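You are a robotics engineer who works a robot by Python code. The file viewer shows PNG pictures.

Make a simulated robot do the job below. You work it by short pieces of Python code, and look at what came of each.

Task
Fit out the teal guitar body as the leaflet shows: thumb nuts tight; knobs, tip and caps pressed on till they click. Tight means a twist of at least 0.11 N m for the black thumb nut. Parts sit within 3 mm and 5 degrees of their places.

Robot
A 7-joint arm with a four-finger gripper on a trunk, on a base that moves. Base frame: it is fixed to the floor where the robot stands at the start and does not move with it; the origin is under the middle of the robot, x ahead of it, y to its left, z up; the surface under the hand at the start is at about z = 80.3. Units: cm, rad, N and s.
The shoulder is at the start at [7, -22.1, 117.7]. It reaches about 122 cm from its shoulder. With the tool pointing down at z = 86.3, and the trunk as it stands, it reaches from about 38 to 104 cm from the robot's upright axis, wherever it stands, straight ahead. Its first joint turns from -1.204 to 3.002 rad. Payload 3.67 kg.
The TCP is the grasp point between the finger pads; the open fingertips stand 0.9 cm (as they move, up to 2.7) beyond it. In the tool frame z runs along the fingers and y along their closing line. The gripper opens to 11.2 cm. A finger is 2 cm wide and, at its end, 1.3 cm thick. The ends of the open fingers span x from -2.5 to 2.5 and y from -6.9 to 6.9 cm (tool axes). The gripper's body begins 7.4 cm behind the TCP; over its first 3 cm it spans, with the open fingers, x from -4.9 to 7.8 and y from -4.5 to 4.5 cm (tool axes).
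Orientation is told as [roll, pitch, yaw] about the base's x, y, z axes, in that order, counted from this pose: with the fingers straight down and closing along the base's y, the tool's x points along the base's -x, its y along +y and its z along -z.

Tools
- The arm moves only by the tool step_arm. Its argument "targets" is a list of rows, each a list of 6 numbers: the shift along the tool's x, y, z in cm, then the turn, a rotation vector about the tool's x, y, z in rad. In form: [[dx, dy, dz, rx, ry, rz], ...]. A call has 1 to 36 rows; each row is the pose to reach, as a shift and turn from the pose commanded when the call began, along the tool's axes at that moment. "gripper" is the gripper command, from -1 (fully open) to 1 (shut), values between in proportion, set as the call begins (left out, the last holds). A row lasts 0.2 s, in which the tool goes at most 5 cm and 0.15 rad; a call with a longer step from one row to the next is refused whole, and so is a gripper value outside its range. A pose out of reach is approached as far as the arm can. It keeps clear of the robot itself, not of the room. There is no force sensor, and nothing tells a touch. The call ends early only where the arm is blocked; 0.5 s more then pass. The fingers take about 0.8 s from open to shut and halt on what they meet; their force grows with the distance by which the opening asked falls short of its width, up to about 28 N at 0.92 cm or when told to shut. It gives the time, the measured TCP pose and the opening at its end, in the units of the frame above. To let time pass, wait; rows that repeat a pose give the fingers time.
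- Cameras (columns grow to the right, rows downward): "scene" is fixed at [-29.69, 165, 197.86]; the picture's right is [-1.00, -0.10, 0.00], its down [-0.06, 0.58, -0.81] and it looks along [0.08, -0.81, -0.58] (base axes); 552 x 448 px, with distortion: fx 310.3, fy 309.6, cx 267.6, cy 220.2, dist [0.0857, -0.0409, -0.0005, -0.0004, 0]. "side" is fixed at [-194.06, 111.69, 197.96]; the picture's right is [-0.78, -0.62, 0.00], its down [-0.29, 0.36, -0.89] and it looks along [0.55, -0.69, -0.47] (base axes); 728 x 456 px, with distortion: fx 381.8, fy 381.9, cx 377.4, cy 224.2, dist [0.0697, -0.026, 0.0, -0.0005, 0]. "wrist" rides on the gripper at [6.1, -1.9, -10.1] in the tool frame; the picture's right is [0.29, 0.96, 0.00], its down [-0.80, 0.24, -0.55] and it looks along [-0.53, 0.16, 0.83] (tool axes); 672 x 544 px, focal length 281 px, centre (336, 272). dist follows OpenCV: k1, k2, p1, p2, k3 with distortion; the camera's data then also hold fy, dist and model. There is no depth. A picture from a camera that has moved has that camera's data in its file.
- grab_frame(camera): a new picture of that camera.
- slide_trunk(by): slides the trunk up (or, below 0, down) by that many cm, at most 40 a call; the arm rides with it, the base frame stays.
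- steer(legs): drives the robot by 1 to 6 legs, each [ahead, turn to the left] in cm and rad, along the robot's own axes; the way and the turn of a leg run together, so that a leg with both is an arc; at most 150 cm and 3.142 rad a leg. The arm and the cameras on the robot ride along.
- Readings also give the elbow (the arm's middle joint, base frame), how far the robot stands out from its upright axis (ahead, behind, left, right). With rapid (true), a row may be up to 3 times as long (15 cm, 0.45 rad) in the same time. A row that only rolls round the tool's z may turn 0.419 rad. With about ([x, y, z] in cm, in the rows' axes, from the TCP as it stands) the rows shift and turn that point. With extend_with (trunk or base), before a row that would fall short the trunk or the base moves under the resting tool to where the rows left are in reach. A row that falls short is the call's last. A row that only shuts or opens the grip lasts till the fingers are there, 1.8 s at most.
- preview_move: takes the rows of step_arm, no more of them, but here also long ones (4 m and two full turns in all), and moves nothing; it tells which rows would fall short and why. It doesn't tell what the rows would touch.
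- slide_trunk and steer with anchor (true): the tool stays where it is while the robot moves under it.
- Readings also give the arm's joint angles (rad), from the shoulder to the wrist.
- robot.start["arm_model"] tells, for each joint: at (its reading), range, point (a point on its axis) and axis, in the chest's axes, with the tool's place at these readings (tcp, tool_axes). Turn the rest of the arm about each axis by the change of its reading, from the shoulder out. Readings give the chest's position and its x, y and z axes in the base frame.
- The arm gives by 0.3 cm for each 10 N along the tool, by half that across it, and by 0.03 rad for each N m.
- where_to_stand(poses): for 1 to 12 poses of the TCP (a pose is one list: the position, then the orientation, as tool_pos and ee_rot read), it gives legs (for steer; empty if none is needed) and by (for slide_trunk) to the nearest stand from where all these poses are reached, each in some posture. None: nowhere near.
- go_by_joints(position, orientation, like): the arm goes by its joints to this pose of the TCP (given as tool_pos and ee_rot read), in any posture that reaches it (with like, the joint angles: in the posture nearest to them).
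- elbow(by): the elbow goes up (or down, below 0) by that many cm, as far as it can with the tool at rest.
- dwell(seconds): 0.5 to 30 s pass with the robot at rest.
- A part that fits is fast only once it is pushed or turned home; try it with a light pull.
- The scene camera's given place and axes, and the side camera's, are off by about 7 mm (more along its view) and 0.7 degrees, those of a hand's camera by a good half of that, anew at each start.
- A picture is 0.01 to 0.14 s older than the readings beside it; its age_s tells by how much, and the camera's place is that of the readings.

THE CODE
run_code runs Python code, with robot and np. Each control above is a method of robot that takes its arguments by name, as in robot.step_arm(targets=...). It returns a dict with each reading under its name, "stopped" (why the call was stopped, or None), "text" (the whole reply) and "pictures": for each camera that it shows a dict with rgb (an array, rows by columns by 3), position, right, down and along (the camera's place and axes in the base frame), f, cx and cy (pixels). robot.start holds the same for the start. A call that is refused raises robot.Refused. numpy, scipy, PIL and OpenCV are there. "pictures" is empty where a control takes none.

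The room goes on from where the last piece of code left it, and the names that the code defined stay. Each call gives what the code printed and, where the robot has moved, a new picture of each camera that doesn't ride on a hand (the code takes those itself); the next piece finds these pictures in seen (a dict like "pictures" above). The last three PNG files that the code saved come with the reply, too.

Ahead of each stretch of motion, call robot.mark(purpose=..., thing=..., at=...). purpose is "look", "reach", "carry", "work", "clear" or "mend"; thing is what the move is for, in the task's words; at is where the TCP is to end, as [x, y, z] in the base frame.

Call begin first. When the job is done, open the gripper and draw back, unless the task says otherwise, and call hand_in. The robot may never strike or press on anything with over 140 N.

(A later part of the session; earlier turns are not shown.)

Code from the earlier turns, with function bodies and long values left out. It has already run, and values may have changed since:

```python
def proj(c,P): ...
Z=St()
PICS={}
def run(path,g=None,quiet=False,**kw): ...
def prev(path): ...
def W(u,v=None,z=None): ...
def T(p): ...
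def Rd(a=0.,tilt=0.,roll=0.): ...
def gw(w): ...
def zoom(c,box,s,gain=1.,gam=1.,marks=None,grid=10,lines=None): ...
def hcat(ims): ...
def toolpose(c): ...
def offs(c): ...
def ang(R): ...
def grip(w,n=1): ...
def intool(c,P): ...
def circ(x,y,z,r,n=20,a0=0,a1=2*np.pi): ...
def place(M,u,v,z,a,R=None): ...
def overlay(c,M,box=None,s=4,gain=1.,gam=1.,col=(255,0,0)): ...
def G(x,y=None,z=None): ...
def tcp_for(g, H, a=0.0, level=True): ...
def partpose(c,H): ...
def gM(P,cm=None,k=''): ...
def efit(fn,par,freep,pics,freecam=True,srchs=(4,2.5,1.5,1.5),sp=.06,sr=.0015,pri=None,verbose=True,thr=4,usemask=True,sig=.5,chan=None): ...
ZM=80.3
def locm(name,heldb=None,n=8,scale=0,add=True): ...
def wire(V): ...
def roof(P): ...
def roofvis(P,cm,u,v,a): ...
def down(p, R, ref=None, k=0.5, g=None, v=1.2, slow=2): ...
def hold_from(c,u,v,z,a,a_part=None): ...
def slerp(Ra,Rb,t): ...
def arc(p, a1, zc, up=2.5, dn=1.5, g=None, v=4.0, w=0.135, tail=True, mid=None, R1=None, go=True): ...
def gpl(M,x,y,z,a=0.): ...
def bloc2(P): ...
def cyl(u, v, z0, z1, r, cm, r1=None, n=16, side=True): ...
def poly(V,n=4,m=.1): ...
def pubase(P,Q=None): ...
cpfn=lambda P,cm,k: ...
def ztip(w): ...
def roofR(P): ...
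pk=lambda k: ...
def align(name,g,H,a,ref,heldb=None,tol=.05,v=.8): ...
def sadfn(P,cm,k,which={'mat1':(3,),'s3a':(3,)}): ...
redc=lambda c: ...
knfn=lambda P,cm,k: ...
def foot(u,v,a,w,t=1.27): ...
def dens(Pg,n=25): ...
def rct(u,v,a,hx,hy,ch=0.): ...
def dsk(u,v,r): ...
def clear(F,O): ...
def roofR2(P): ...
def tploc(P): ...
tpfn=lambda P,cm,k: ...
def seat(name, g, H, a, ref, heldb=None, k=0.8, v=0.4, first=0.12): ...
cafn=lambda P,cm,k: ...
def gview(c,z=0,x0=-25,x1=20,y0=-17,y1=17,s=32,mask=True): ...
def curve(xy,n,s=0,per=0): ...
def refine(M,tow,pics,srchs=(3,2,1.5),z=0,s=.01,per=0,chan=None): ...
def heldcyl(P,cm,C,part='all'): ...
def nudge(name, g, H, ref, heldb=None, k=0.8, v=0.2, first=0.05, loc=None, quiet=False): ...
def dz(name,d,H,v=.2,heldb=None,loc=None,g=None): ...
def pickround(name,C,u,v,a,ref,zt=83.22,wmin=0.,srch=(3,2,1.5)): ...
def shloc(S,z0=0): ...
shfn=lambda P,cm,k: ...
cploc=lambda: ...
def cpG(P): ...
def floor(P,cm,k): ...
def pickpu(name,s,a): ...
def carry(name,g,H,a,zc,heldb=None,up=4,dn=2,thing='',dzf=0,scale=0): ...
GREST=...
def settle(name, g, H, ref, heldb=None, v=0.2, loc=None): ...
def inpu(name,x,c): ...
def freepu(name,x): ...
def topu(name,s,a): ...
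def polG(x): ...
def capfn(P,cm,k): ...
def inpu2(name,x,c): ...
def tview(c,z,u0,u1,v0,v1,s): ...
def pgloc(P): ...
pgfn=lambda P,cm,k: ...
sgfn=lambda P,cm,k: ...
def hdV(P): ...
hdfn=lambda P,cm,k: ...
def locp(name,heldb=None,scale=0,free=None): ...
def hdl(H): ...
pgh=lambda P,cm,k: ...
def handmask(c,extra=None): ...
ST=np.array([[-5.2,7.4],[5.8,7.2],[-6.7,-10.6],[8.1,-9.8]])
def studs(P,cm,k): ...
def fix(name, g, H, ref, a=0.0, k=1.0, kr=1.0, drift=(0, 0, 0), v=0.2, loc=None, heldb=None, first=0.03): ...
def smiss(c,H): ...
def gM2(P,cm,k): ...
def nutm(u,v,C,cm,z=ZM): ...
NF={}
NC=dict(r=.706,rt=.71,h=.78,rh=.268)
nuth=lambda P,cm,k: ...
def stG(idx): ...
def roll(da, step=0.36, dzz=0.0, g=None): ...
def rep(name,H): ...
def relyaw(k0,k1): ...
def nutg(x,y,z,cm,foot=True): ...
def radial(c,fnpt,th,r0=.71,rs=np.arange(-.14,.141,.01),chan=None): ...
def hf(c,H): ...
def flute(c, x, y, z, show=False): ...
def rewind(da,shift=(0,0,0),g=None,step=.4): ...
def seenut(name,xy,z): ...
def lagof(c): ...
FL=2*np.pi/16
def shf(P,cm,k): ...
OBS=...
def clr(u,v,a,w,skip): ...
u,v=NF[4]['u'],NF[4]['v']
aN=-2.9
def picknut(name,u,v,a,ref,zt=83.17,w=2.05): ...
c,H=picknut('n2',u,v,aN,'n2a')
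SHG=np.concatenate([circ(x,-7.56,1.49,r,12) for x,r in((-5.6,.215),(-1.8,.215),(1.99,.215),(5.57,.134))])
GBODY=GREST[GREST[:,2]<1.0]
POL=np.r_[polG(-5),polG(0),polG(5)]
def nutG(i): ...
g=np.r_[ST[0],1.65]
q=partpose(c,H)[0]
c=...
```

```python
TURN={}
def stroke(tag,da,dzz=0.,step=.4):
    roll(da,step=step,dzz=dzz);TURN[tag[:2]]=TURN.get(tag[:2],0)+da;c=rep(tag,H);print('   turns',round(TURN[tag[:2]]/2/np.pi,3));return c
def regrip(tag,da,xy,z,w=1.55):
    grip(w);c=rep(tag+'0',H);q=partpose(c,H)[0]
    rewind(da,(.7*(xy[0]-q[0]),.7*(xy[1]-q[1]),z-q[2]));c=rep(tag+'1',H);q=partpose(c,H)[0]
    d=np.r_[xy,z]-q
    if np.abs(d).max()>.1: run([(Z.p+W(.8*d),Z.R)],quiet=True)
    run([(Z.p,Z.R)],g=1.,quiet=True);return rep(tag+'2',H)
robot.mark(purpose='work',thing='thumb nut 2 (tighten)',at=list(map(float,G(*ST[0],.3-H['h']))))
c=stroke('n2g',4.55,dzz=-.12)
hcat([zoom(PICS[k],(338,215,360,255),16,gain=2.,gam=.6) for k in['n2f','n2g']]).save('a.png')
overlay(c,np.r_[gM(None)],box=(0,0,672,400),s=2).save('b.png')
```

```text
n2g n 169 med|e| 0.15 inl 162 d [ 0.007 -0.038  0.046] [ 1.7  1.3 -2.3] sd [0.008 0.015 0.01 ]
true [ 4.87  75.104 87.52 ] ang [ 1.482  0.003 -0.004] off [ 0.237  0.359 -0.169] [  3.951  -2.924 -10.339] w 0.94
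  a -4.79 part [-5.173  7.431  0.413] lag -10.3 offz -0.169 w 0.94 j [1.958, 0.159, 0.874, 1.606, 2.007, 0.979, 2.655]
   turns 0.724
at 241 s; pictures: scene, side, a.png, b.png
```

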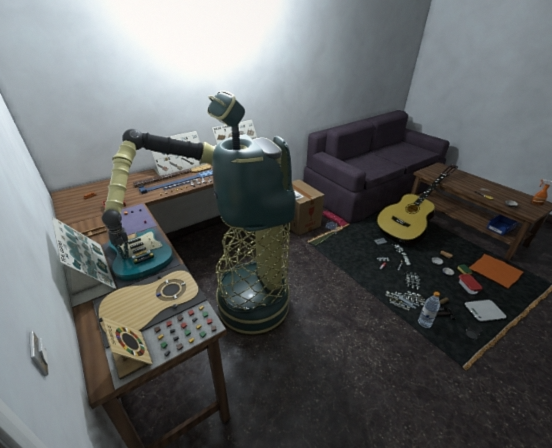

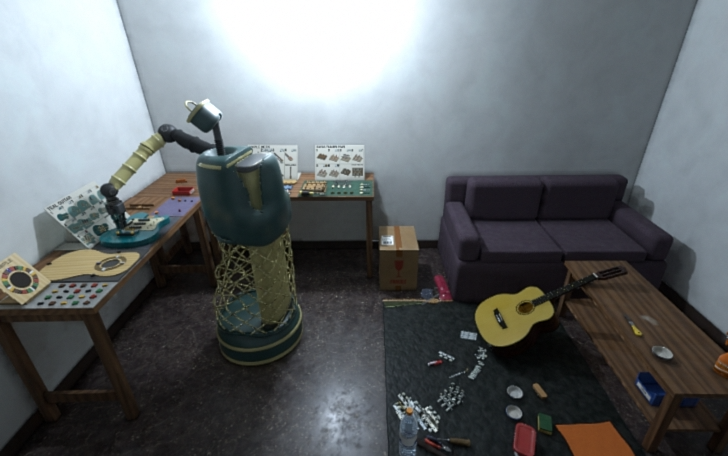

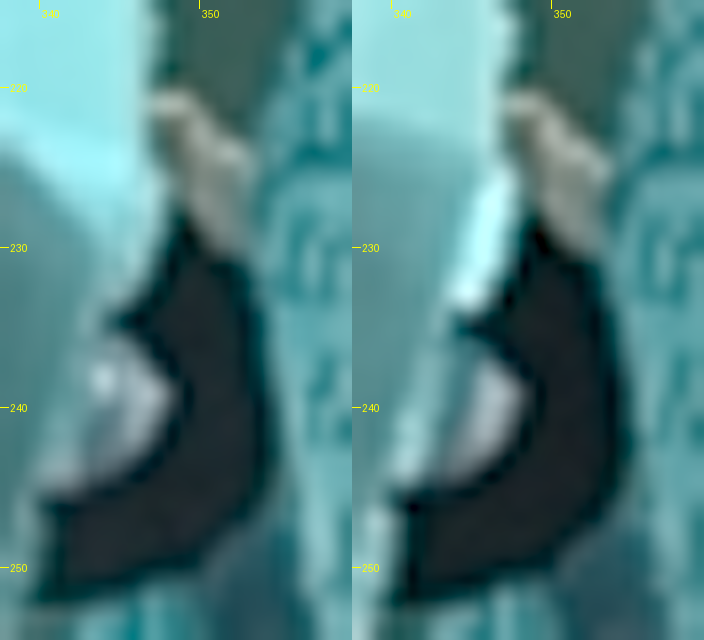

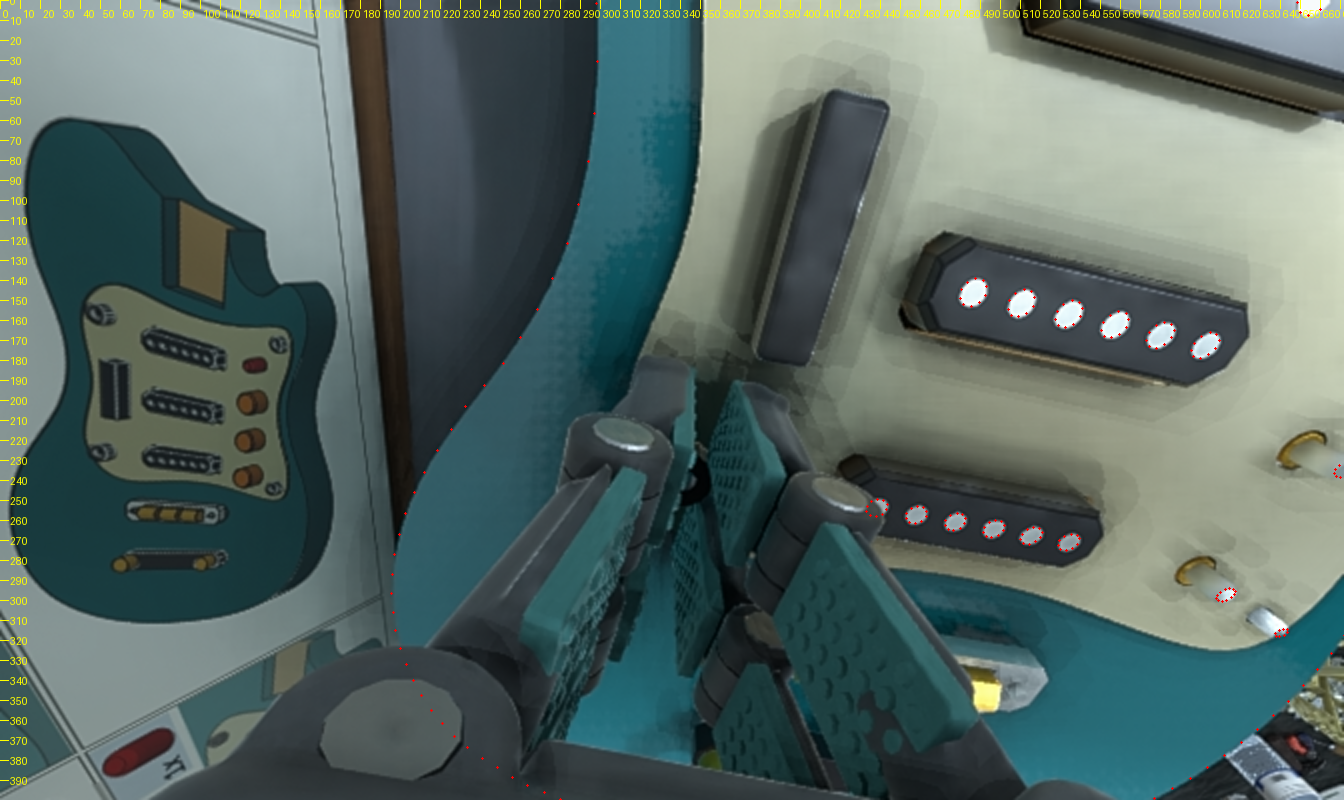

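```python
xy=np.array([-5.17,7.41])
c=regrip('n2h',5.5,xy,.43)
c=stroke('n2i',5.6)
c=regrip('n2j',5.6,xy,.37)
c=stroke('n2k',5.6)
hcat([zoom(PICS[k],(338,215,360,255),16,gain=2.,gam=.6) for k in['n2h2','n2i','n2j2','n2k']]).save('a.png')
```

```text
t 241.6 pos [61.72 43.17 87.27] rot [-0.003, 0.004, 2.164] w 1.55 | err [ 0.385  0.201 -0.419] [-0.002 -0.005 -0.001] stopped None
   n2h0 n 163 med|e| 0.15 inl 152 d [ 0.021  0.004 -0.036] [ 1.2  1.5 -2.1] sd [0.008 0.016 0.01 ]
true [ 4.687 75.11  87.389] ang [ 1.487  0.002 -0.004] off [ 0.054  0.364 -0.3  ] [ 4.173 -2.742 -5.081] w 1.55
  a -4.79 part [-5.357  7.439  0.282] lag -5.1 offz -0.3 w 1.55 j [1.957, 0.157, 0.874, 1.606, 2.005, 0.977, 2.653]
   n2h1 n 125 med|e| 0.07 inl 125 d [ 0.006 -0.028 -0.071] [ 1.2 -0.3 -1. ] sd [0.01  0.011 0.008]
true [ 4.949 75.089 87.688] ang [ 0.704 -0.006  0.001] off [ 0.185  0.364 -0.149] [ 4.041  4.398 -4.894] w 1.55
  a 0.71 part [-5.106  7.41   0.581] lag -4.9 offz -0.149 w 1.55 j [1.702, 0.311, 1.248, 1.611, 1.688, 1.283, -2.759]
   n2h2 n 120 med|e| 0.1 inl 119 d [ 0.057  0.082 -0.127] [ 1.5  0.9 -1.3] sd [0.01  0.012 0.009]
true [ 4.873 75.101 87.473] ang [ 0.701 -0.006  0.001] off [ 0.16   0.376 -0.243] [ 3.454  4.645 -8.439] w 0.98
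  a 0.71 part [-5.182  7.421  0.366] lag -8.4 offz -0.243 w 0.98 j [1.698, 0.309, 1.248, 1.609, 1.686, 1.281, -2.756]
   n2i n 163 med|e| 0.13 inl 157 d [ 0.051  0.023 -0.082] [ 1.3  1.6 -1.6] sd [0.007 0.015 0.009]
true [ 4.863 75.085 87.394] ang [ 1.388 -0.005 -0.004] off [ 0.151  0.36  -0.322] [ 4.361  4.109 -4.214] w 0.97
  a -4.89 part [-5.199  7.413  0.287] lag -4.2 offz -0.322 w 0.97 j [1.951, 0.168, 0.881, 1.607, 1.998, 0.979, 2.751]
   turns 1.615
t 250.1 pos [61.73 43.03 87.48] rot [-0.004, -0.001, 2.063] w 1.58 | err [ 0.361  0.136 -0.236] [ 0.003 -0.003 -0.002] stopped None
   n2j0 n 160 med|e| 0.17 inl 156 d [ 0.122  0.034 -0.034] [ 0.4  1.7 -0.5] sd [0.008 0.015 0.009]
true [ 4.891 75.117 87.485] ang [ 1.388 -0.005 -0.003] off [ 0.178  0.392 -0.232] [ 3.977  3.886 -4.242] w 1.58
  a -4.89 part [-5.17   7.443  0.378] lag -4.2 offz -0.232 w 1.58 j [1.951, 0.168, 0.883, 1.607, 2.0, 0.981, 2.751]
   n2j1 n 121 med|e| 0.08 inl 121 d [ 0.088  0.059 -0.031] [ 1.2 -0.1 -1.1] sd [0.01  0.011 0.008]
true [ 4.843 75.044 87.445] ang [ 0.704 -0.007 -0.006] off [ 0.13   0.342 -0.264] [ 8.788 -0.258 -4.625] w 1.58
  a 0.71 part [-5.198  7.38   0.338] lag -4.6 offz -0.264 w 1.58 j [1.696, 0.309, 1.248, 1.611, 1.677, 1.283, -2.754]
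   n2j2 n 119 med|e| 0.09 inl 119 d [0.029 0.045 0.033] [ 1.  -0.4 -0.9] sd [0.01  0.011 0.008]
true [ 4.862 75.085 87.425] ang [ 0.705 -0.007 -0.004] off [ 0.149  0.383 -0.284] [ 7.605  1.139 -3.897] w 0.89
  a 0.71 part [-5.183  7.417  0.318] lag -3.9 offz -0.284 w 0.89 j [1.696, 0.309, 1.25, 1.611, 1.679, 1.283, -2.756]
   n2k n 162 med|e| 0.14 inl 158 d [ 0.017 -0.021 -0.011] [ 0.3  1.7 -2. ] sd [0.007 0.015 0.009]
true [ 4.87  75.083 87.341] ang [ 1.384 -0.006 -0.003] off [ 0.157  0.381 -0.368] [ 4.381  5.682 -7.768] w 0.88
  a -4.89 part [-5.197  7.411  0.234] lag -7.8 offz -0.368 w 0.88 j [1.948, 0.173, 0.89, 1.609, 1.993, 0.984, 2.758]
   turns 2.507
at 257 s; pictures: scene, side, a.png
```

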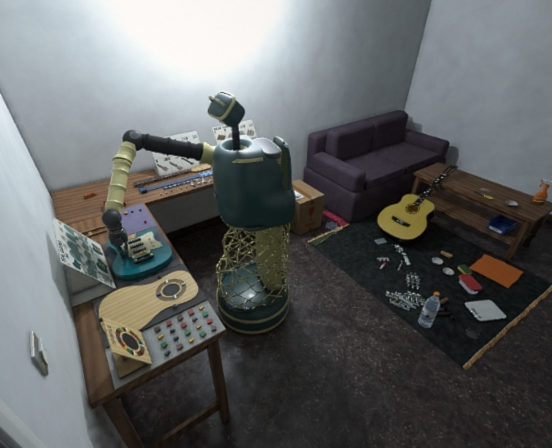

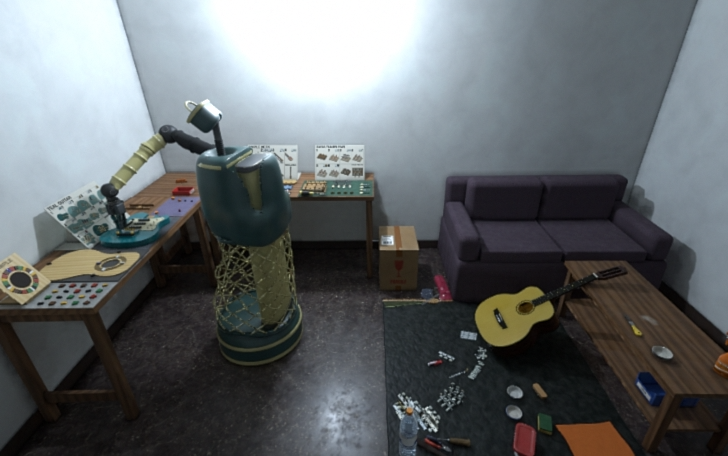

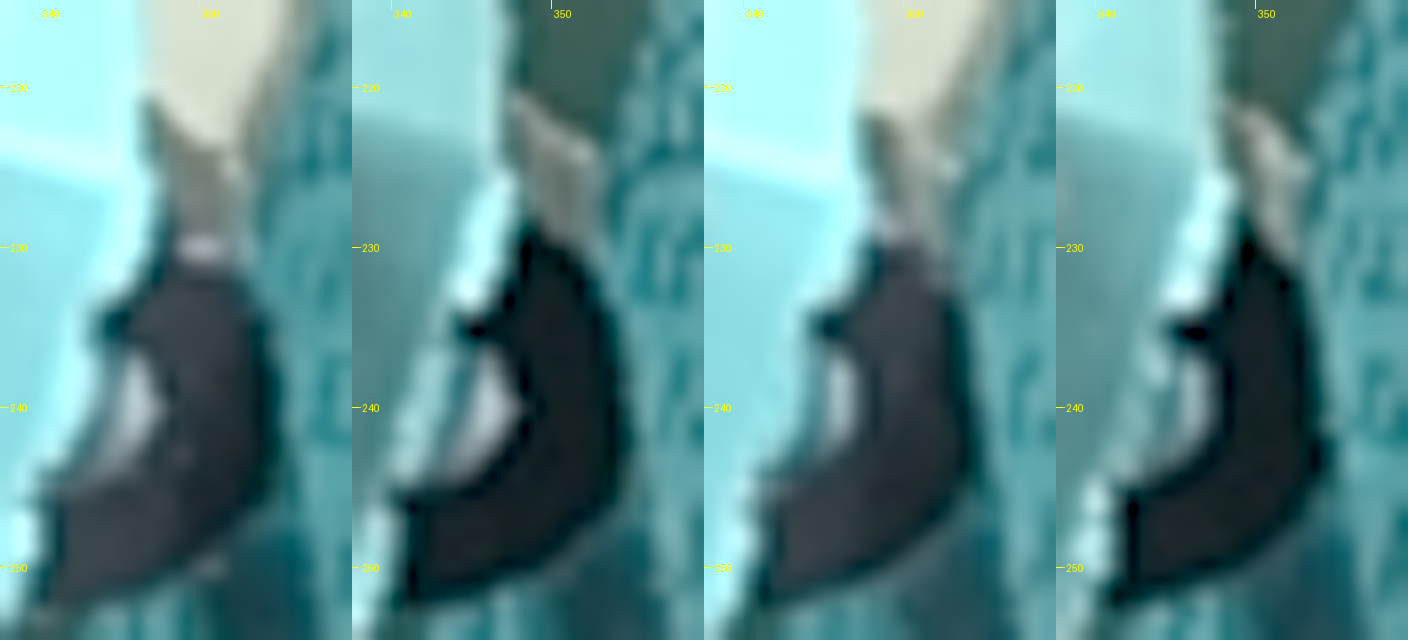

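```python
c=regrip('n2l',5.6,xy,.34)
c=stroke('n2m',2.7)
c=stroke('n2n',2.5*FL,step=.33)
hcat([zoom(PICS[k],(338,215,360,255),16,gain=2.,gam=.6) for k in['n2l2','n2m','n2n']]).save('a.png')
```

```text
t 258.1 pos [61.81 43.01 87.34] rot [-0.002, -0.005, 2.06] w 1.53 | err [ 0.459  0.131 -0.369] [ 0.005  0.001 -0.005] stopped None
   n2l0 n 159 med|e| 0.13 inl 155 d [ 0.025 -0.019 -0.013] [ 0.2  2.  -1.8] sd [0.007 0.015 0.009]
true [ 4.878 75.136 87.359] ang [ 1.385 -0.006 -0.003] off [ 0.165  0.434 -0.349] [ 3.938  5.806 -7.221] w 1.53
  a -4.89 part [-5.189  7.462  0.253] lag -7.2 offz -0.349 w 1.53 j [1.948, 0.173, 0.89, 1.607, 1.993, 0.986, 2.756]
   n2l1 n 121 med|e| 0.09 inl 121 d [ 0.017 -0.075  0.022] [ 1.   0.4 -1.3] sd [0.01  0.012 0.009]
true [ 4.844 75.082 87.574] ang [ 0.702 -0.003 -0.003] off [ 0.118  0.417 -0.222] [ 4.496 -0.126 -7.235] w 1.53
  a 0.71 part [-5.197  7.405  0.467] lag -7.2 offz -0.222 w 1.53 j [1.7, 0.307, 1.248, 1.611, 1.684, 1.285, -2.754]
   n2l2 n 119 med|e| 0.11 inl 119 d [-0.029 -0.026 -0.023] [ 1.6 -0.4 -1. ] sd [0.01  0.012 0.008]
true [ 4.857 75.101 87.38 ] ang [ 0.701 -0.002 -0.002] off [ 0.109  0.432 -0.314] [ 2.569 -0.532 -7.707] w 0.91
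  a 0.71 part [-5.183  7.419  0.273] lag -7.7 offz -0.314 w 0.91 j [1.698, 0.307, 1.246, 1.607, 1.684, 1.283, -2.754]
   n2m n 102 med|e| 0.21 inl 98 d [-0.08   0.075 -0.019] [ 0.5  0.3 -0.1] sd [0.02  0.016 0.012]
true [ 4.867 75.131 87.386] ang [-1.992 -0.005 -0.004] off [ 0.119  0.462 -0.308] [-5.357 -3.265 -1.17 ] w 0.86
  a -1.99 part [-5.183  7.402  0.279] lag -1.2 offz -0.308 w 0.86 j [1.777, 0.274, 1.138, 1.604, 1.772, 1.199, -0.077]
   turns 2.936
   n2n n 71 med|e| 0.26 inl 63 d [-0.063 -0.025  0.009] [-1.   2.9 -1.4] sd [0.018 0.02  0.02 ]
true [ 4.882 75.087 87.411] ang [-2.973  0.003 -0.002] off [ 0.134  0.417 -0.283] [2.665 2.051 0.195] w 1.07
  a -2.97 part [-5.193  7.392  0.304] lag 0.2 offz -0.283 w 1.07 j [1.813, 0.258, 1.082, 1.611, 1.803, 1.145, 0.899]
   turns 3.093
at 266 s; pictures: scene, side, a.png
```

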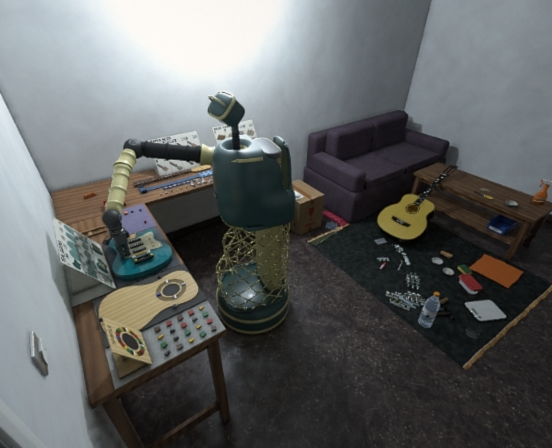

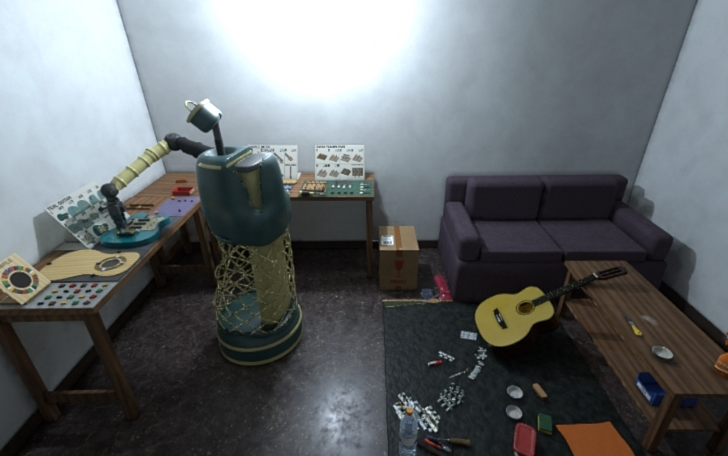

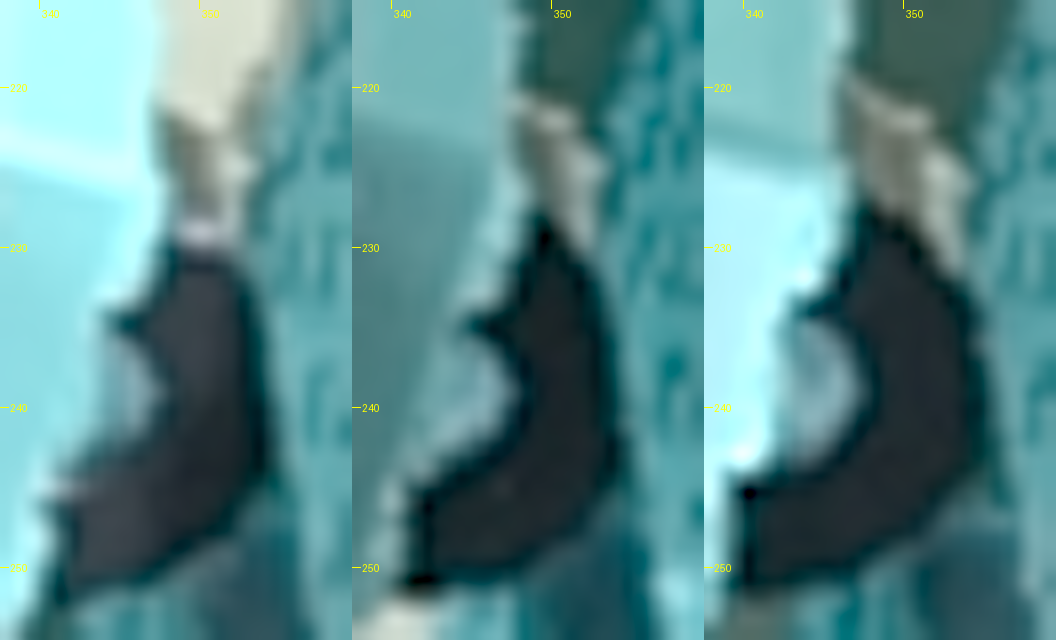

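```python
c=stroke('n2o',.6*FL)
robot.mark(purpose='clear',thing='thumb nut 2',at=list(map(float,Z.p+[0,0,3])))
grip(1.6);c=rep('n2p',H);print('spring-back',relyaw('n2o','n2p'));seenut('n2p',ST[0],.3)
hcat([zoom(PICS[k],(330,215,360,255),12,gain=2.,gam=.6) for k in['n2m','n2n','n2o','n2p']]).save('a.png')
```

```text
n2o n 132 med|e| 0.14 inl 128 d [-0.029 -0.     0.022] [-0.8  1.7  1.3] sd [0.011 0.014 0.011]
true [ 4.909 75.101 87.41 ] ang [-3.199 -0.002 -0.004] off [ 0.161  0.432 -0.284] [-1.568  4.299  9.364] w 0.96
  a -3.21 part [-5.172  7.398  0.303] lag 9.4 offz -0.284 w 0.96 j [1.822, 0.253, 1.066, 1.606, 1.824, 1.134, 1.119]
   turns 3.13
t 267.4 pos [62.01 42.78 87.54] rot [0.004, -0.002, -2.54] w 1.58 | err [ 0.662 -0.051 -0.154] [-0.004 -0.001 -0.005] stopped None
   n2p n 132 med|e| 0.16 inl 129 d [ 0.025 -0.004 -0.034] [ 0.2  2.9 -2.7] sd [0.013 0.014 0.014]
true [ 5.159 75.089 87.466] ang [-3.217 -0.002  0.002] off [ 0.411  0.42  -0.229] [-2.527 -1.73  -8.496] w 1.58
  a -3.21 part [-4.904  7.381  0.359] lag -8.5 offz -0.229 w 1.58 j [1.826, 0.253, 1.065, 1.607, 1.826, 1.138, 1.131]
spring-back (array([ 0.251, -0.012,  0.056]), array([ -1. ,  -6. , -17.9]))
  nut at -5.182 7.43 flute (19.2, 0.0185, 82)
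at 267 s; pictures: scene, side, a.png
```

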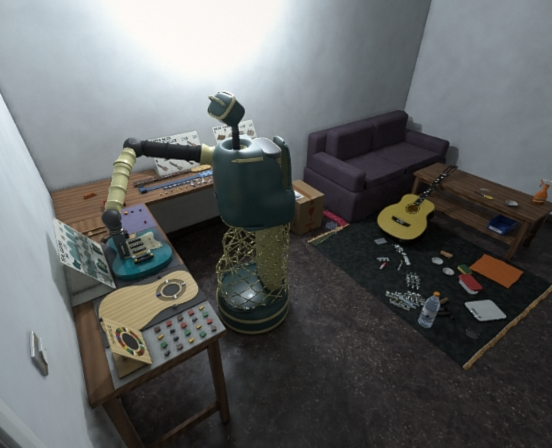

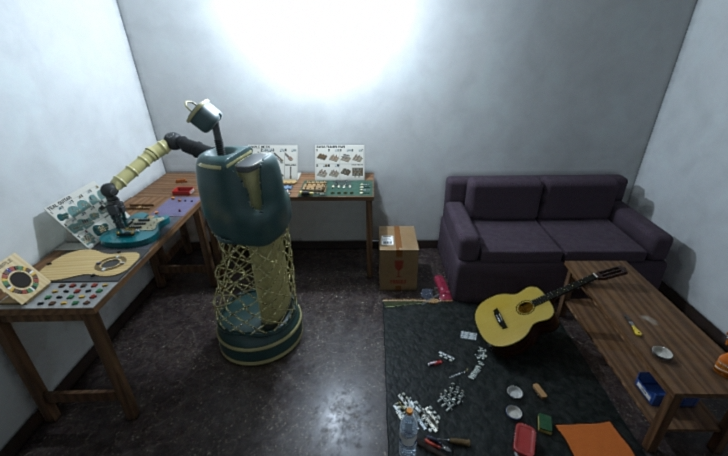

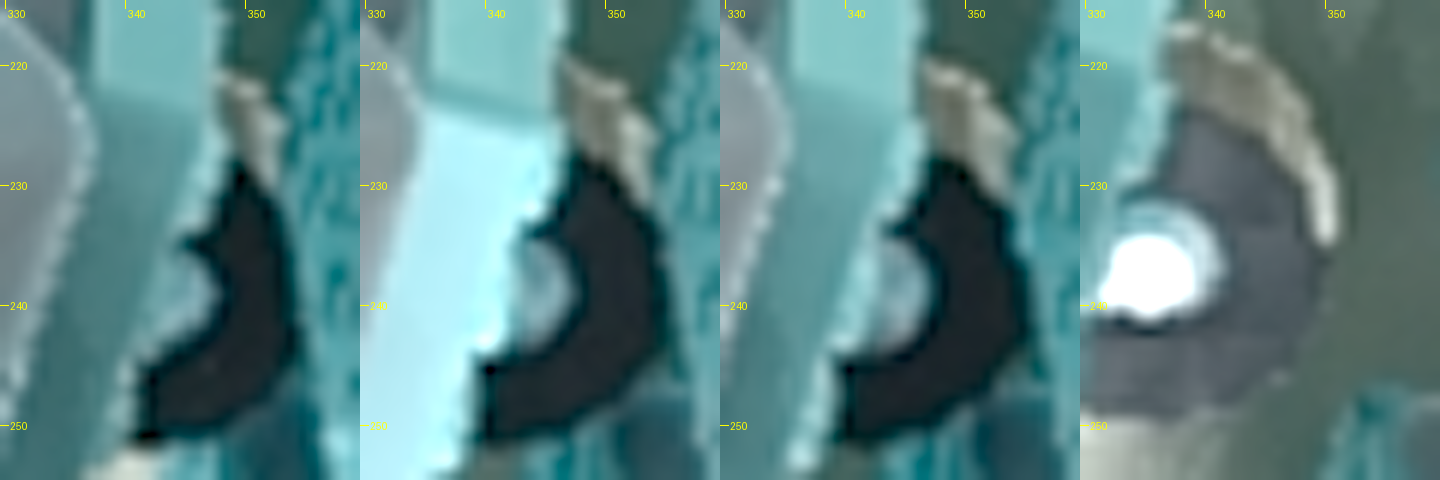

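```python
OBS.pop('N4',None)
u,v=NF[3]['u'],NF[3]['v'];aN=-1.35
print(clr(u,v,aN,2.1,['N3']))
robot.mark(purpose='reach',thing='thumb nut 3',at=list(map(float,W(u,v,83.17))))
arc((u-.1,v-.1,84.9),aN,89.8,up=2.4,dn=2)
c=locm('n3a')
Q=efit(lambda P,cm,k:place(np.r_[circ(0,0,NC['h'],NC['rh'],12),circ(0,0,NC['h'],NC['rt'],24)],P['u'],P['v'],ZM,0),dict(u=u,v=v),['u','v'],['n3a'],freecam=False,srchs=(2,1.5),thr=2,pri=dict(u=.05,v=.05))
a=overlay(c,nutm(u,v,NC,c),box=(280,170,400,290),s=6,gain=1.5,gam=.7)
if np.hypot(Q['u']-u,Q['v']-v)<.12:
    c,H=picknut('n3',u,v,aN,'n3a',zt=83.19)
    if H: a=hcat([a,overlay(c,nuth(H,c,0),box=(320,205,370,265),s=10,gain=2,gam=.6)])
a.save('a.png')
```

```text
1.7376724194962851
t 271.4 pos [77.23 -8.05 84.77] rot [0.001, 0.002, -0.679] w 1.61 | err [ 0.142 -0.203 -0.13 ] [ 0.002  0.001 -0.002] stopped None
   mat n 420 med 0.1 d [-0.167  0.021 -0.008] [-0.8 -3.9 -0.9] sd [0.003 0.005 0.004]
true [54.265 55.379 84.82 ] ang [-1.354 -0.001 -0.001] off [ 0.077 -0.009 -0.08 ] [-0.392 -1.005 -4.393] w 1.61
u=54.285(0.010) v=55.494(0.009)
   n3a n 22 med|e| 0.23 inl 20
t 272.8 pos [77.39 -7.83 83.09] rot [0.001, 0.004, -0.679] w 2.07 | err [ 0.198 -0.026 -0.172] [ 0.002  0.002 -0.006] stopped None
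   mat n 400 med 0.1 d [-0.103 -0.023 -0.041] [-1.7 -2.7 -1. ] sd [0.003 0.004 0.004]
true [54.303 55.524 83.062] ang [-1.355  0.    -0.   ] off [ 0.085  0.027 -0.2  ] [-0.793 -0.843 -8.59 ] w 2.07
in tool [ 0.022 -0.031  2.762]
t 273.4 pos [77.28 -7.94 82.97] rot [0.001, 0.004, -0.679] w 0.92 | err [ 0.088 -0.136 -0.292] [ 0.002  0.002 -0.006] stopped None
   mat n 400 med 0.09 d [-0.088 -0.012  0.083] [-1.3 -2.2 -1.3] sd [0.003 0.005 0.004]
true [54.36  55.552 83.101] ang [-1.355  0.001 -0.   ] off [ 0.142  0.056 -0.161] [-0.792 -0.192 -8.533] w 0.92
{'x': 0.015, 'y': 0.0, 'h': np.float64(-2.800928265795875), 'rx': 0, 'ry': 0, 'rz': 0}
at 273 s; pictures: scene, side, a.png
```

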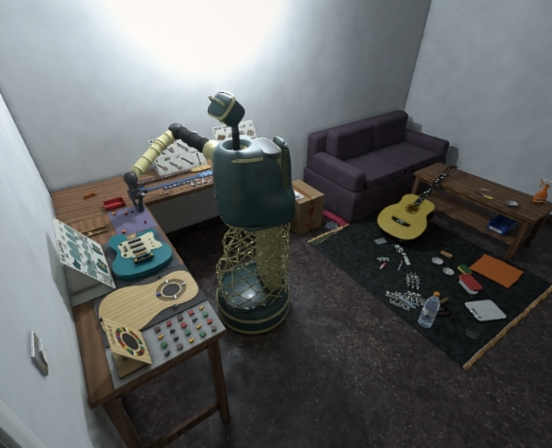

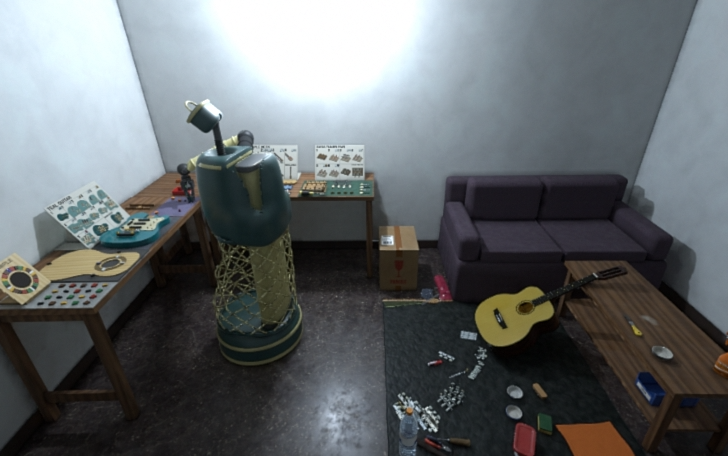

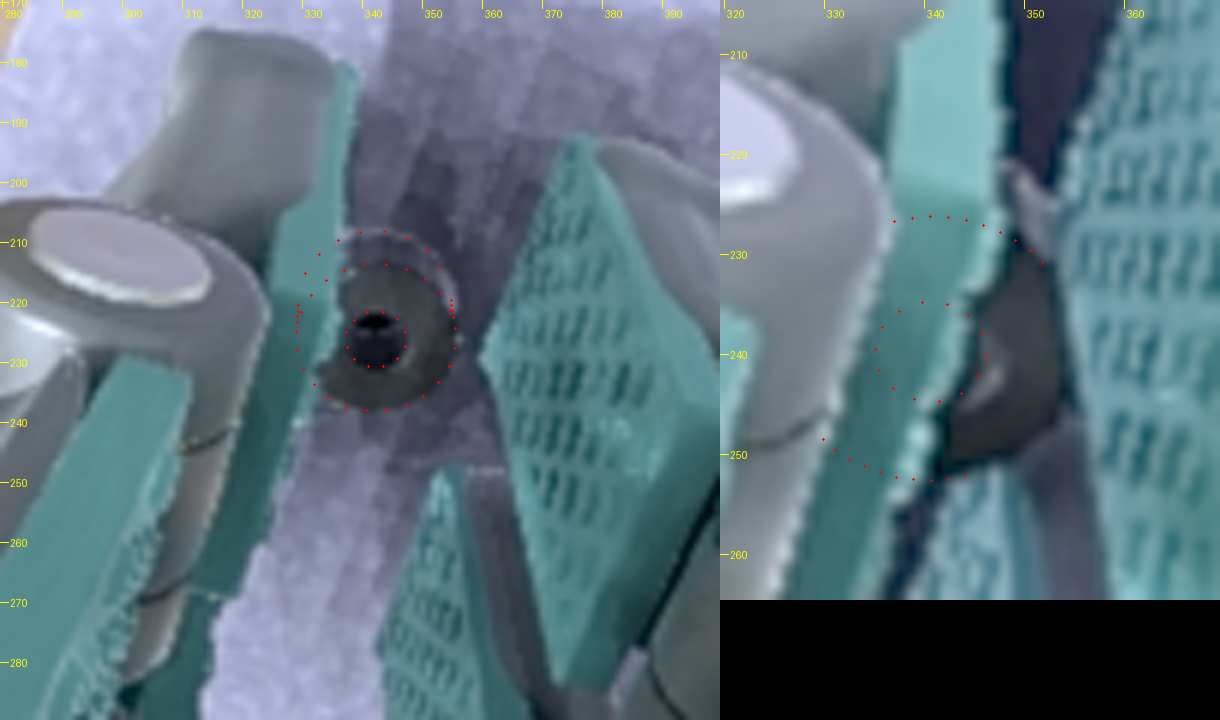

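```python
GM=np.r_[GBODY,SHG,POL,stG([2]),nutG(1),nutG(0)]
BIAS=np.array([.1,.22,-.25])
g=np.r_[ST[3],1.7]
p,R=tcp_for(g,H,.36)
path=arc(p-BIAS,ang(R)[0],89.4,up=4,dn=1,R1=R,go=False);prev(path)
c=carry('n3d',g,H,.36,89.4,up=4,dn=1,thing='thumb nut 3',dzf=1.1)
print(Z.last['text'][:300])
overlay(c,np.r_[gM(None),gpl(stG([3]),0,0,0)],box=(0,0,672,400),s=2).save('a.png')
```

```text
every row is in reach
t 277.1 pos [56.83 21.86 88.63] rot [-0.005, -0.003, 1.038] w 0.92 | err [ 0.296  0.061 -0.353] [ 0.    -0.006 -0.004] stopped None
   n3d n 78 med|e| 0.2 inl 67 d [-0.031 -0.019  0.019] [-0.7 -0.5 -0.4] sd [0.017 0.016 0.021]
true [18.248 58.014 88.698] ang [ 0.364 -0.004 -0.004] off [ 0.054  0.219 -0.284] [ 4.717 -2.181 -5.202] w 0.92
  part [ 8.06  -9.788  1.666] [ 0.004 -0.003  0.355] miss [-0.04   0.012 -0.034]
time_s: 277.1
tool_pos: [56.83, 21.86, 88.63]
ee_rot: [-0.005, -0.003, 1.038]
width: 0.92
joint angles: [1.88, 0.646, 1.063, 2.117, 1.621, 1.176, -2.285]
elbow: [67.19, -21.32, 129.15]
joints allow a turn about the tool's z of: [5.236, -0.698]
trunk travel left (down, up): [-62.6, 21.4]
robot x, y,
at 277 s; pictures: scene, side, a.png
```

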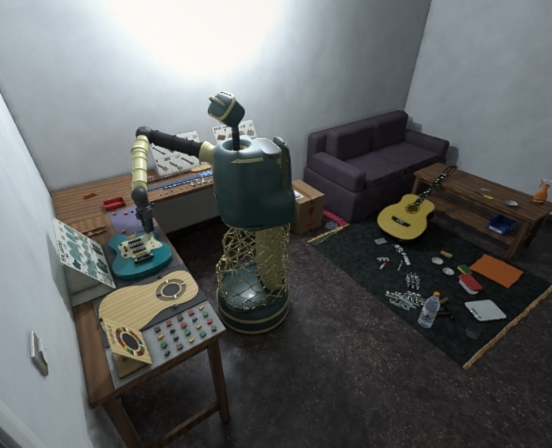

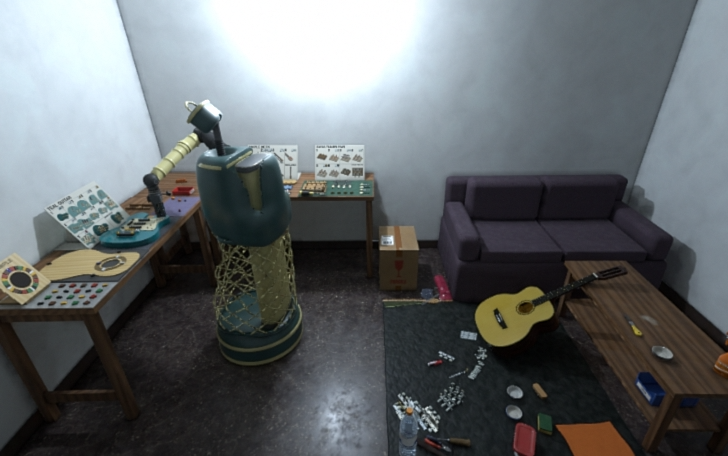

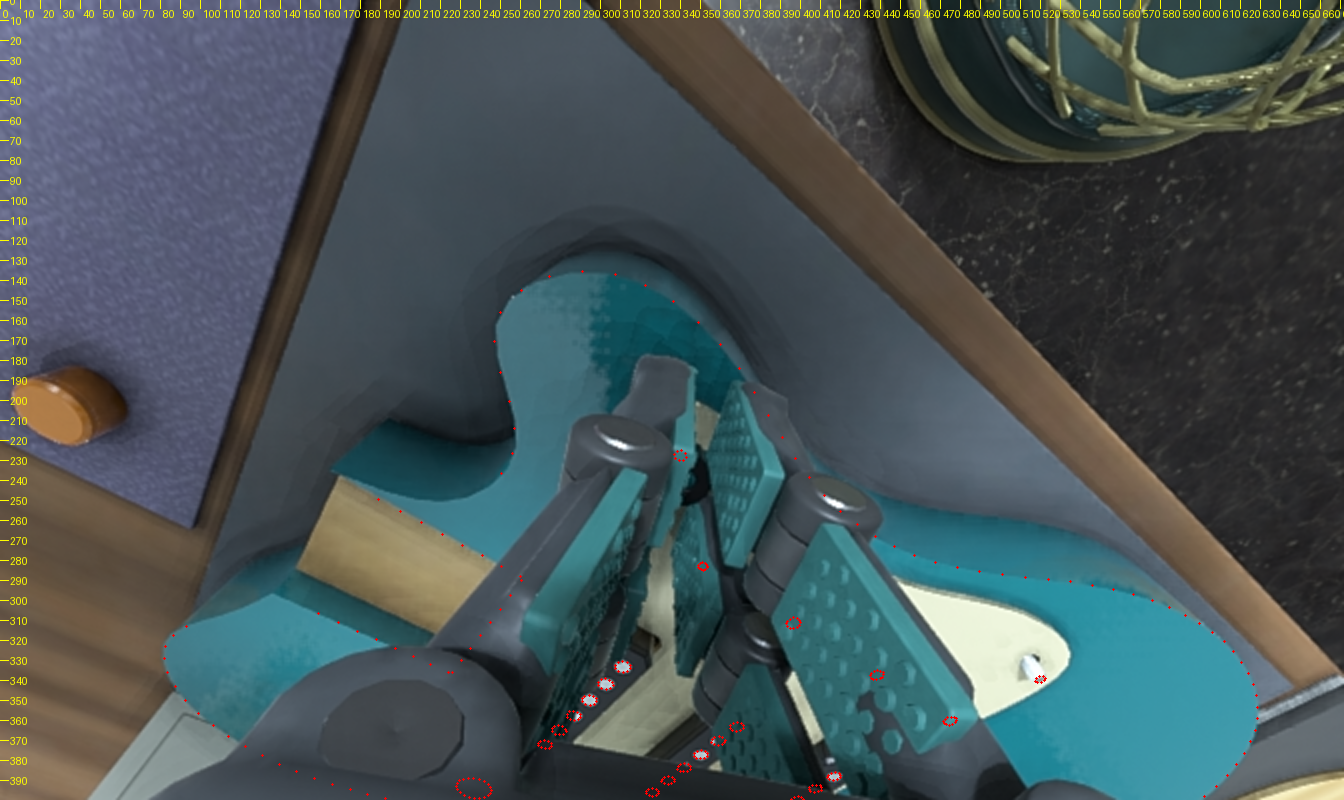

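```python
c=nudge('n3e',np.r_[ST[3],.95],H,PICS['n3d'],k=.6,v=.2);print(T(offs(c)[0]))
q=partpose(c,H)[0]
if q[2]<1.08 and np.linalg.norm(q[:2]-ST[3])<.13:
    c=nudge('n3f',np.r_[ST[3],.45],H,PICS['n3e'],k=.7,v=.18,first=.03);print(T(offs(c)[0]))
```

```text
n3e n 76 med|e| 0.25 inl 59 d [ 0.018 -0.011 -0.005] [-0.7 -0.5 -1.1] sd [0.017 0.016 0.021]
true [18.282 58.084 87.993] ang [ 0.364 -0.004 -0.004] off [ 0.065  0.296 -0.274] [ 4.712 -2.39  -5.128] w 0.92
  part [ 8.096 -9.718  0.96 ] [ 0.004 -0.003  0.355] miss [-0.004  0.082  0.01 ]
[ 0.065  0.296 -0.274]
   n3f n 79 med|e| 0.25 inl 66 d [-0.018  0.005  0.07 ] [ 0.   0.2 -1.2] sd [0.016 0.015 0.02 ]
true [18.292 58.022 87.577] ang [ 0.364 -0.004 -0.003] off [ 0.071  0.292 -0.18 ] [ 4.389 -1.195 -4.855] w 0.92
  part [ 8.102 -9.781  0.544] [ 0.004 -0.002  0.355] miss [0.002 0.019 0.094]
[ 0.071  0.292 -0.18 ]
at 280 s; pictures: scene, side
```

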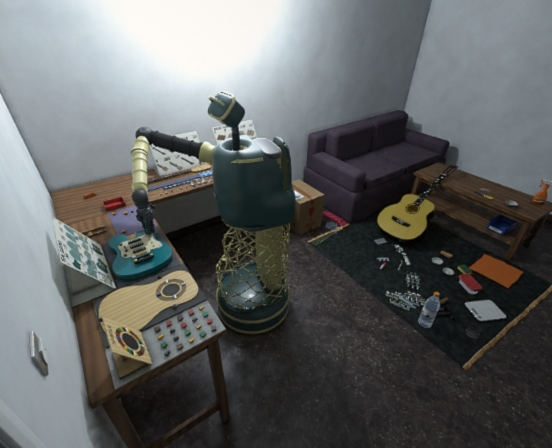

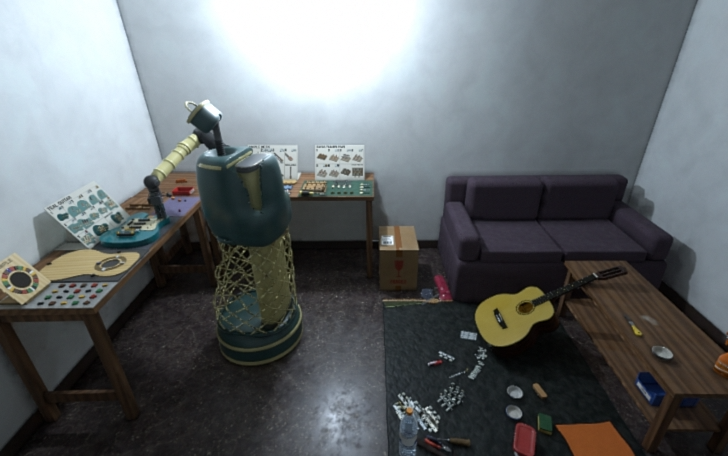

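```python
robot.mark(purpose='work',thing='thumb nut 3 (tighten)',at=list(map(float,G(*ST[3],.3-H['h']))))
c=stroke('n3g',3.27,dzz=-.1,step=.33)
a=overlay(c,gM(None),box=(270,130,400,260),s=7,gain=1.2,gam=.8)
p,R=toolpose(c);zt=ztip(.92)
L=[proj(c,np.array([p+R@[x,y,z] for x,y in((.5,-.46),(2.5,-.46),(2.5,-1.76),(.5,-1.76),(.5,-.46))])) for z in(zt,zt-.8)]
b=zoom(c,(285,140,365,220),11,gain=1.2,gam=.8,lines=L)
hcat([a,b]).save('a.png')
```

```text
n3g n 72 med|e| 0.32 inl 57 d [-0.076  0.068 -0.017] [-0.1  0.7  0.4] sd [0.016 0.017 0.011]
true [18.318 58.03  87.483] ang [-2.908 -0.     0.004] off [ 0.097  0.3   -0.174] [ 0.657 -3.747 -6.517] w 0.92
  a -2.9 part [ 8.106 -9.792  0.45 ] lag -6.5 offz -0.174 w 0.92 j [1.899, 0.623, 1.011, 2.11, 1.623, 1.131, 0.993]
   turns 0.52
at 283 s; pictures: scene, side, a.png
```

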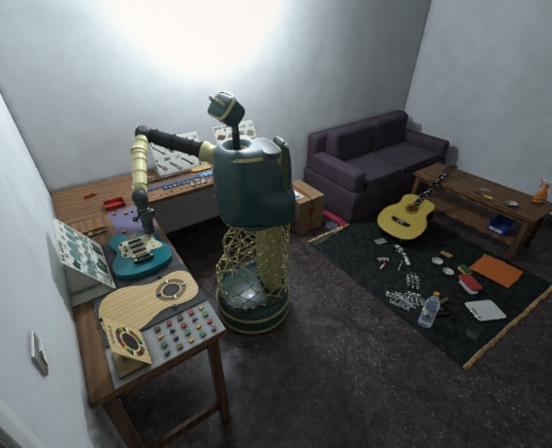

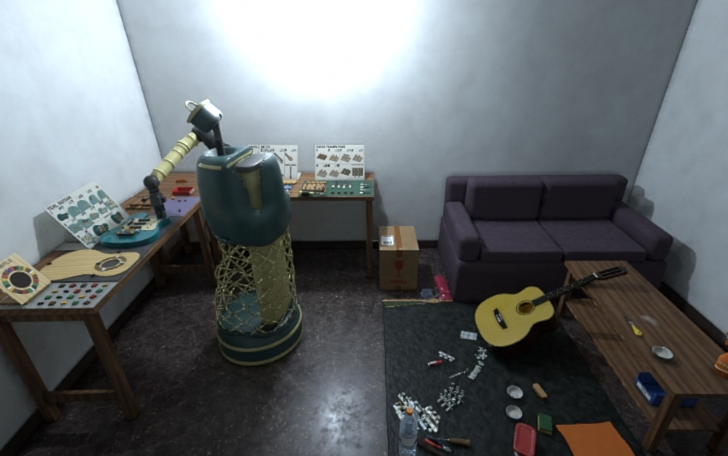

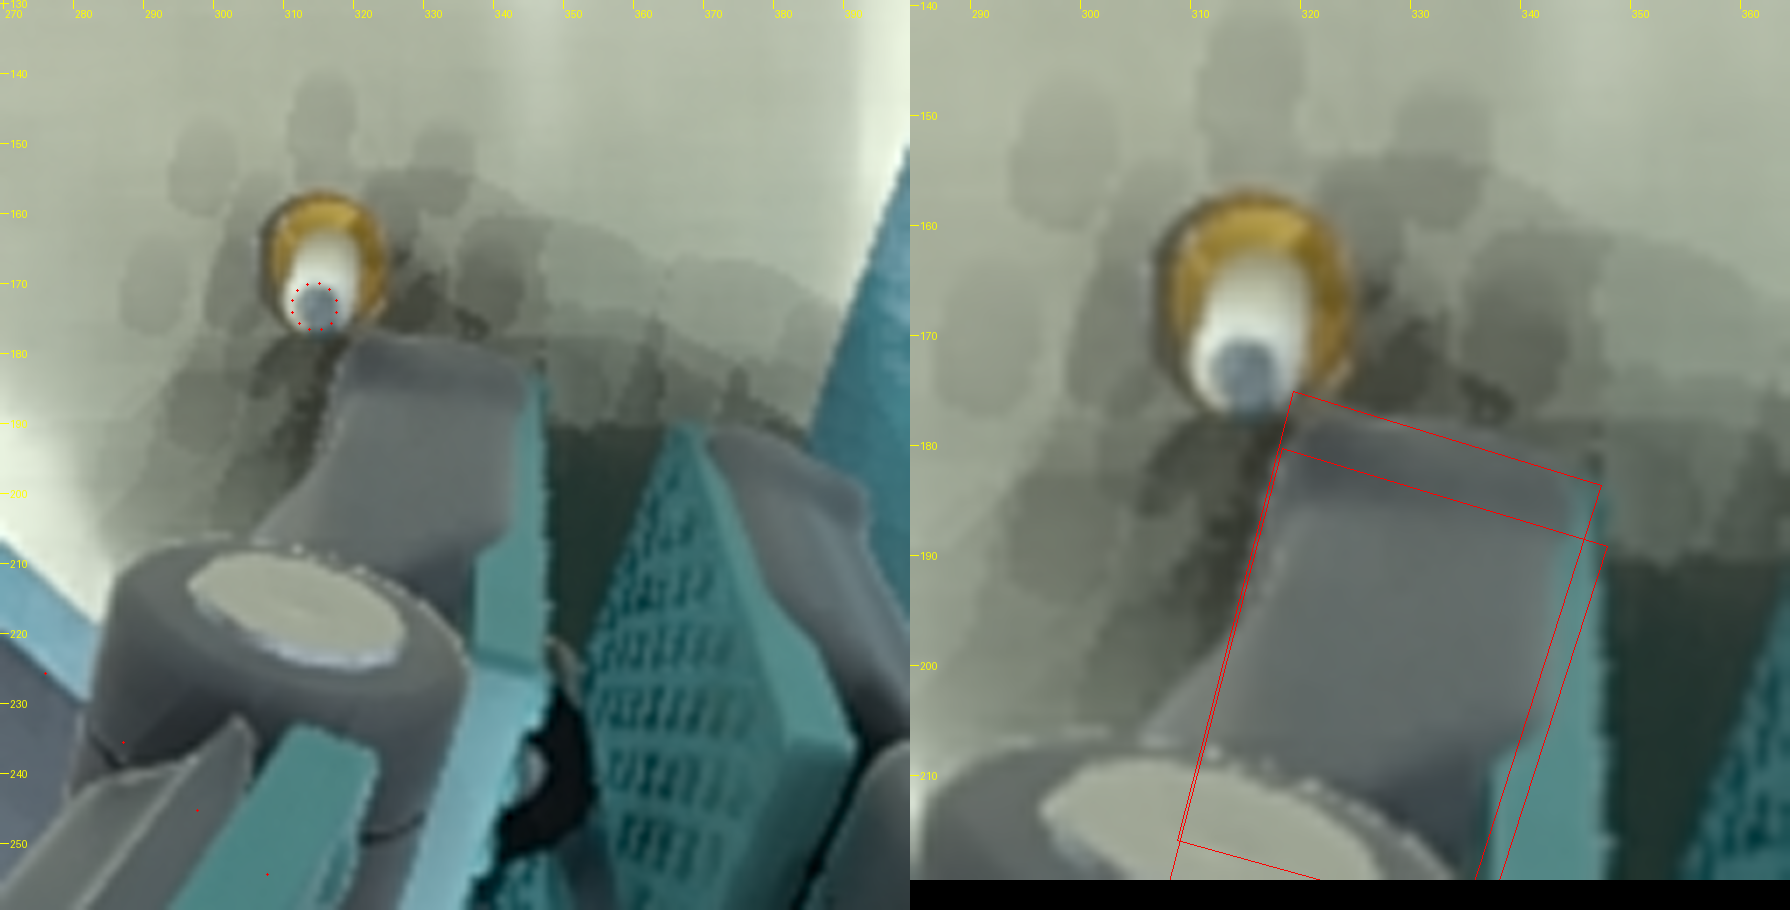

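```python
def regrip2(tag,da,xy,z,w=1.6,zup=1.72):
    # the open fingers are wound back above the shafts
    grip(w);c=rep(tag+'0',H);q=partpose(c,H)[0]
    rewind(da,(.7*(xy[0]-q[0]),.7*(xy[1]-q[1]),zup-q[2]));c=rep(tag+'1',H);q=partpose(c,H)[0]
    d=np.r_[xy,z]-q;p0=Z.p.copy();dd=W(d*[.8,.8,1])
    run([(p0+dd*[1,1,.35],Z.R),(p0+dd*[1,1,.8],Z.R),(p0+dd,Z.R)],quiet=True)
    c=rep(tag+'3',H);d=np.r_[xy,z]-partpose(c,H)[0]
    if np.abs(d).max()>.14: run([(Z.p+W(.7*d),Z.R)],quiet=True)
    run([(Z.p,Z.R)],g=1.,quiet=True);return rep(tag+'2',H)
c=stroke('n3h',1.65,step=.35)
xy=np.array([8.105,-9.79])
c=regrip2('n3i',5.4,xy,.55)
hcat([zoom(PICS[k],(330,215,360,255),12,gain=2.,gam=.6) for k in['n3f','n3g','n3h','n3i2']]).save('a.png')
```

```text
n3h n 199 med|e| 0.13 inl 193 d [-0.05   0.022  0.046] [0.2 1.5 2.6] sd [0.016 0.011 0.012]
true [18.313 58.015 87.513] ang [1.726 0.001 0.   ] off [ 0.093  0.285 -0.144] [ 0.023 -0.87  -6.353] w 0.92
  a -4.55 part [ 8.106 -9.791  0.48 ] lag -6.4 offz -0.144 w 0.92 j [1.918, 0.614, 0.991, 2.11, 1.634, 1.115, 2.641]
   turns 0.783
t 284.6 pos [56.81 21.82 87.53] rot [0.0, 0.005, 2.395] w 1.6 | err [ 0.31   0.083 -0.127] [-0.003 -0.004 -0.01 ] stopped None
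   n3i0 n 206 med|e| 0.14 inl 200 d [-0.106  0.03  -0.012] [-0.5  1.4  0.5] sd [0.016 0.011 0.012]
true [18.274 57.947 87.5  ] ang [1.723 0.003 0.   ] off [ 0.053  0.217 -0.157] [ 0.019 -2.604 -9.673] w 1.6
  a -4.55 part [ 8.071 -9.858  0.467] lag -9.7 offz -0.157 w 1.6 j [1.918, 0.614, 0.991, 2.112, 1.632, 1.115, 2.646]
   n3i1 n 82 med|e| 0.3 inl 72 d [-0.029 -0.032  0.046] [-0.7  0.5  0.6] sd [0.019 0.018 0.022]
true [18.285 58.031 88.66 ] ang [ 0.843 -0.001 -0.002] off [ 0.04   0.253 -0.249] [ 2.183 -0.487 -5.798] w 1.6
  a 0.85 part [ 8.089 -9.772  1.628] lag -5.8 offz -0.249 w 1.6 j [1.854, 0.656, 1.093, 2.114, 1.609, 1.199, -2.763]
   n3i3 n 68 med|e| 0.32 inl 52 d [-0.008  0.024  0.065] [-0.3  0.8  0.5] sd [0.019 0.017 0.022]
true [18.299 58.076 87.493] ang [ 0.844 -0.002  0.001] off [ 0.042  0.313 -0.339] [ 0.413  1.926 -4.712] w 1.6
  a 0.85 part [ 8.097 -9.732  0.461] lag -4.7 offz -0.339 w 1.6 j [1.84, 0.653, 1.082, 2.11, 1.593, 1.187, -2.759]
   n3i2 n 56 med|e| 0.32 inl 47 d [-0.001  0.007  0.015] [-0.3  0.4  0.6] sd [0.019 0.017 0.025]
true [18.316 58.012 87.422] ang [ 0.845 -0.     0.001] off [ 0.058  0.249 -0.41 ] [-1.018  1.107 -4.021] w 0.88
  a 0.85 part [ 8.115 -9.799  0.389] lag -4.0 offz -0.41 w 0.88 j [1.84, 0.651, 1.08, 2.108, 1.595, 1.187, -2.761]
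at 290 s; pictures: scene, side, a.png
```

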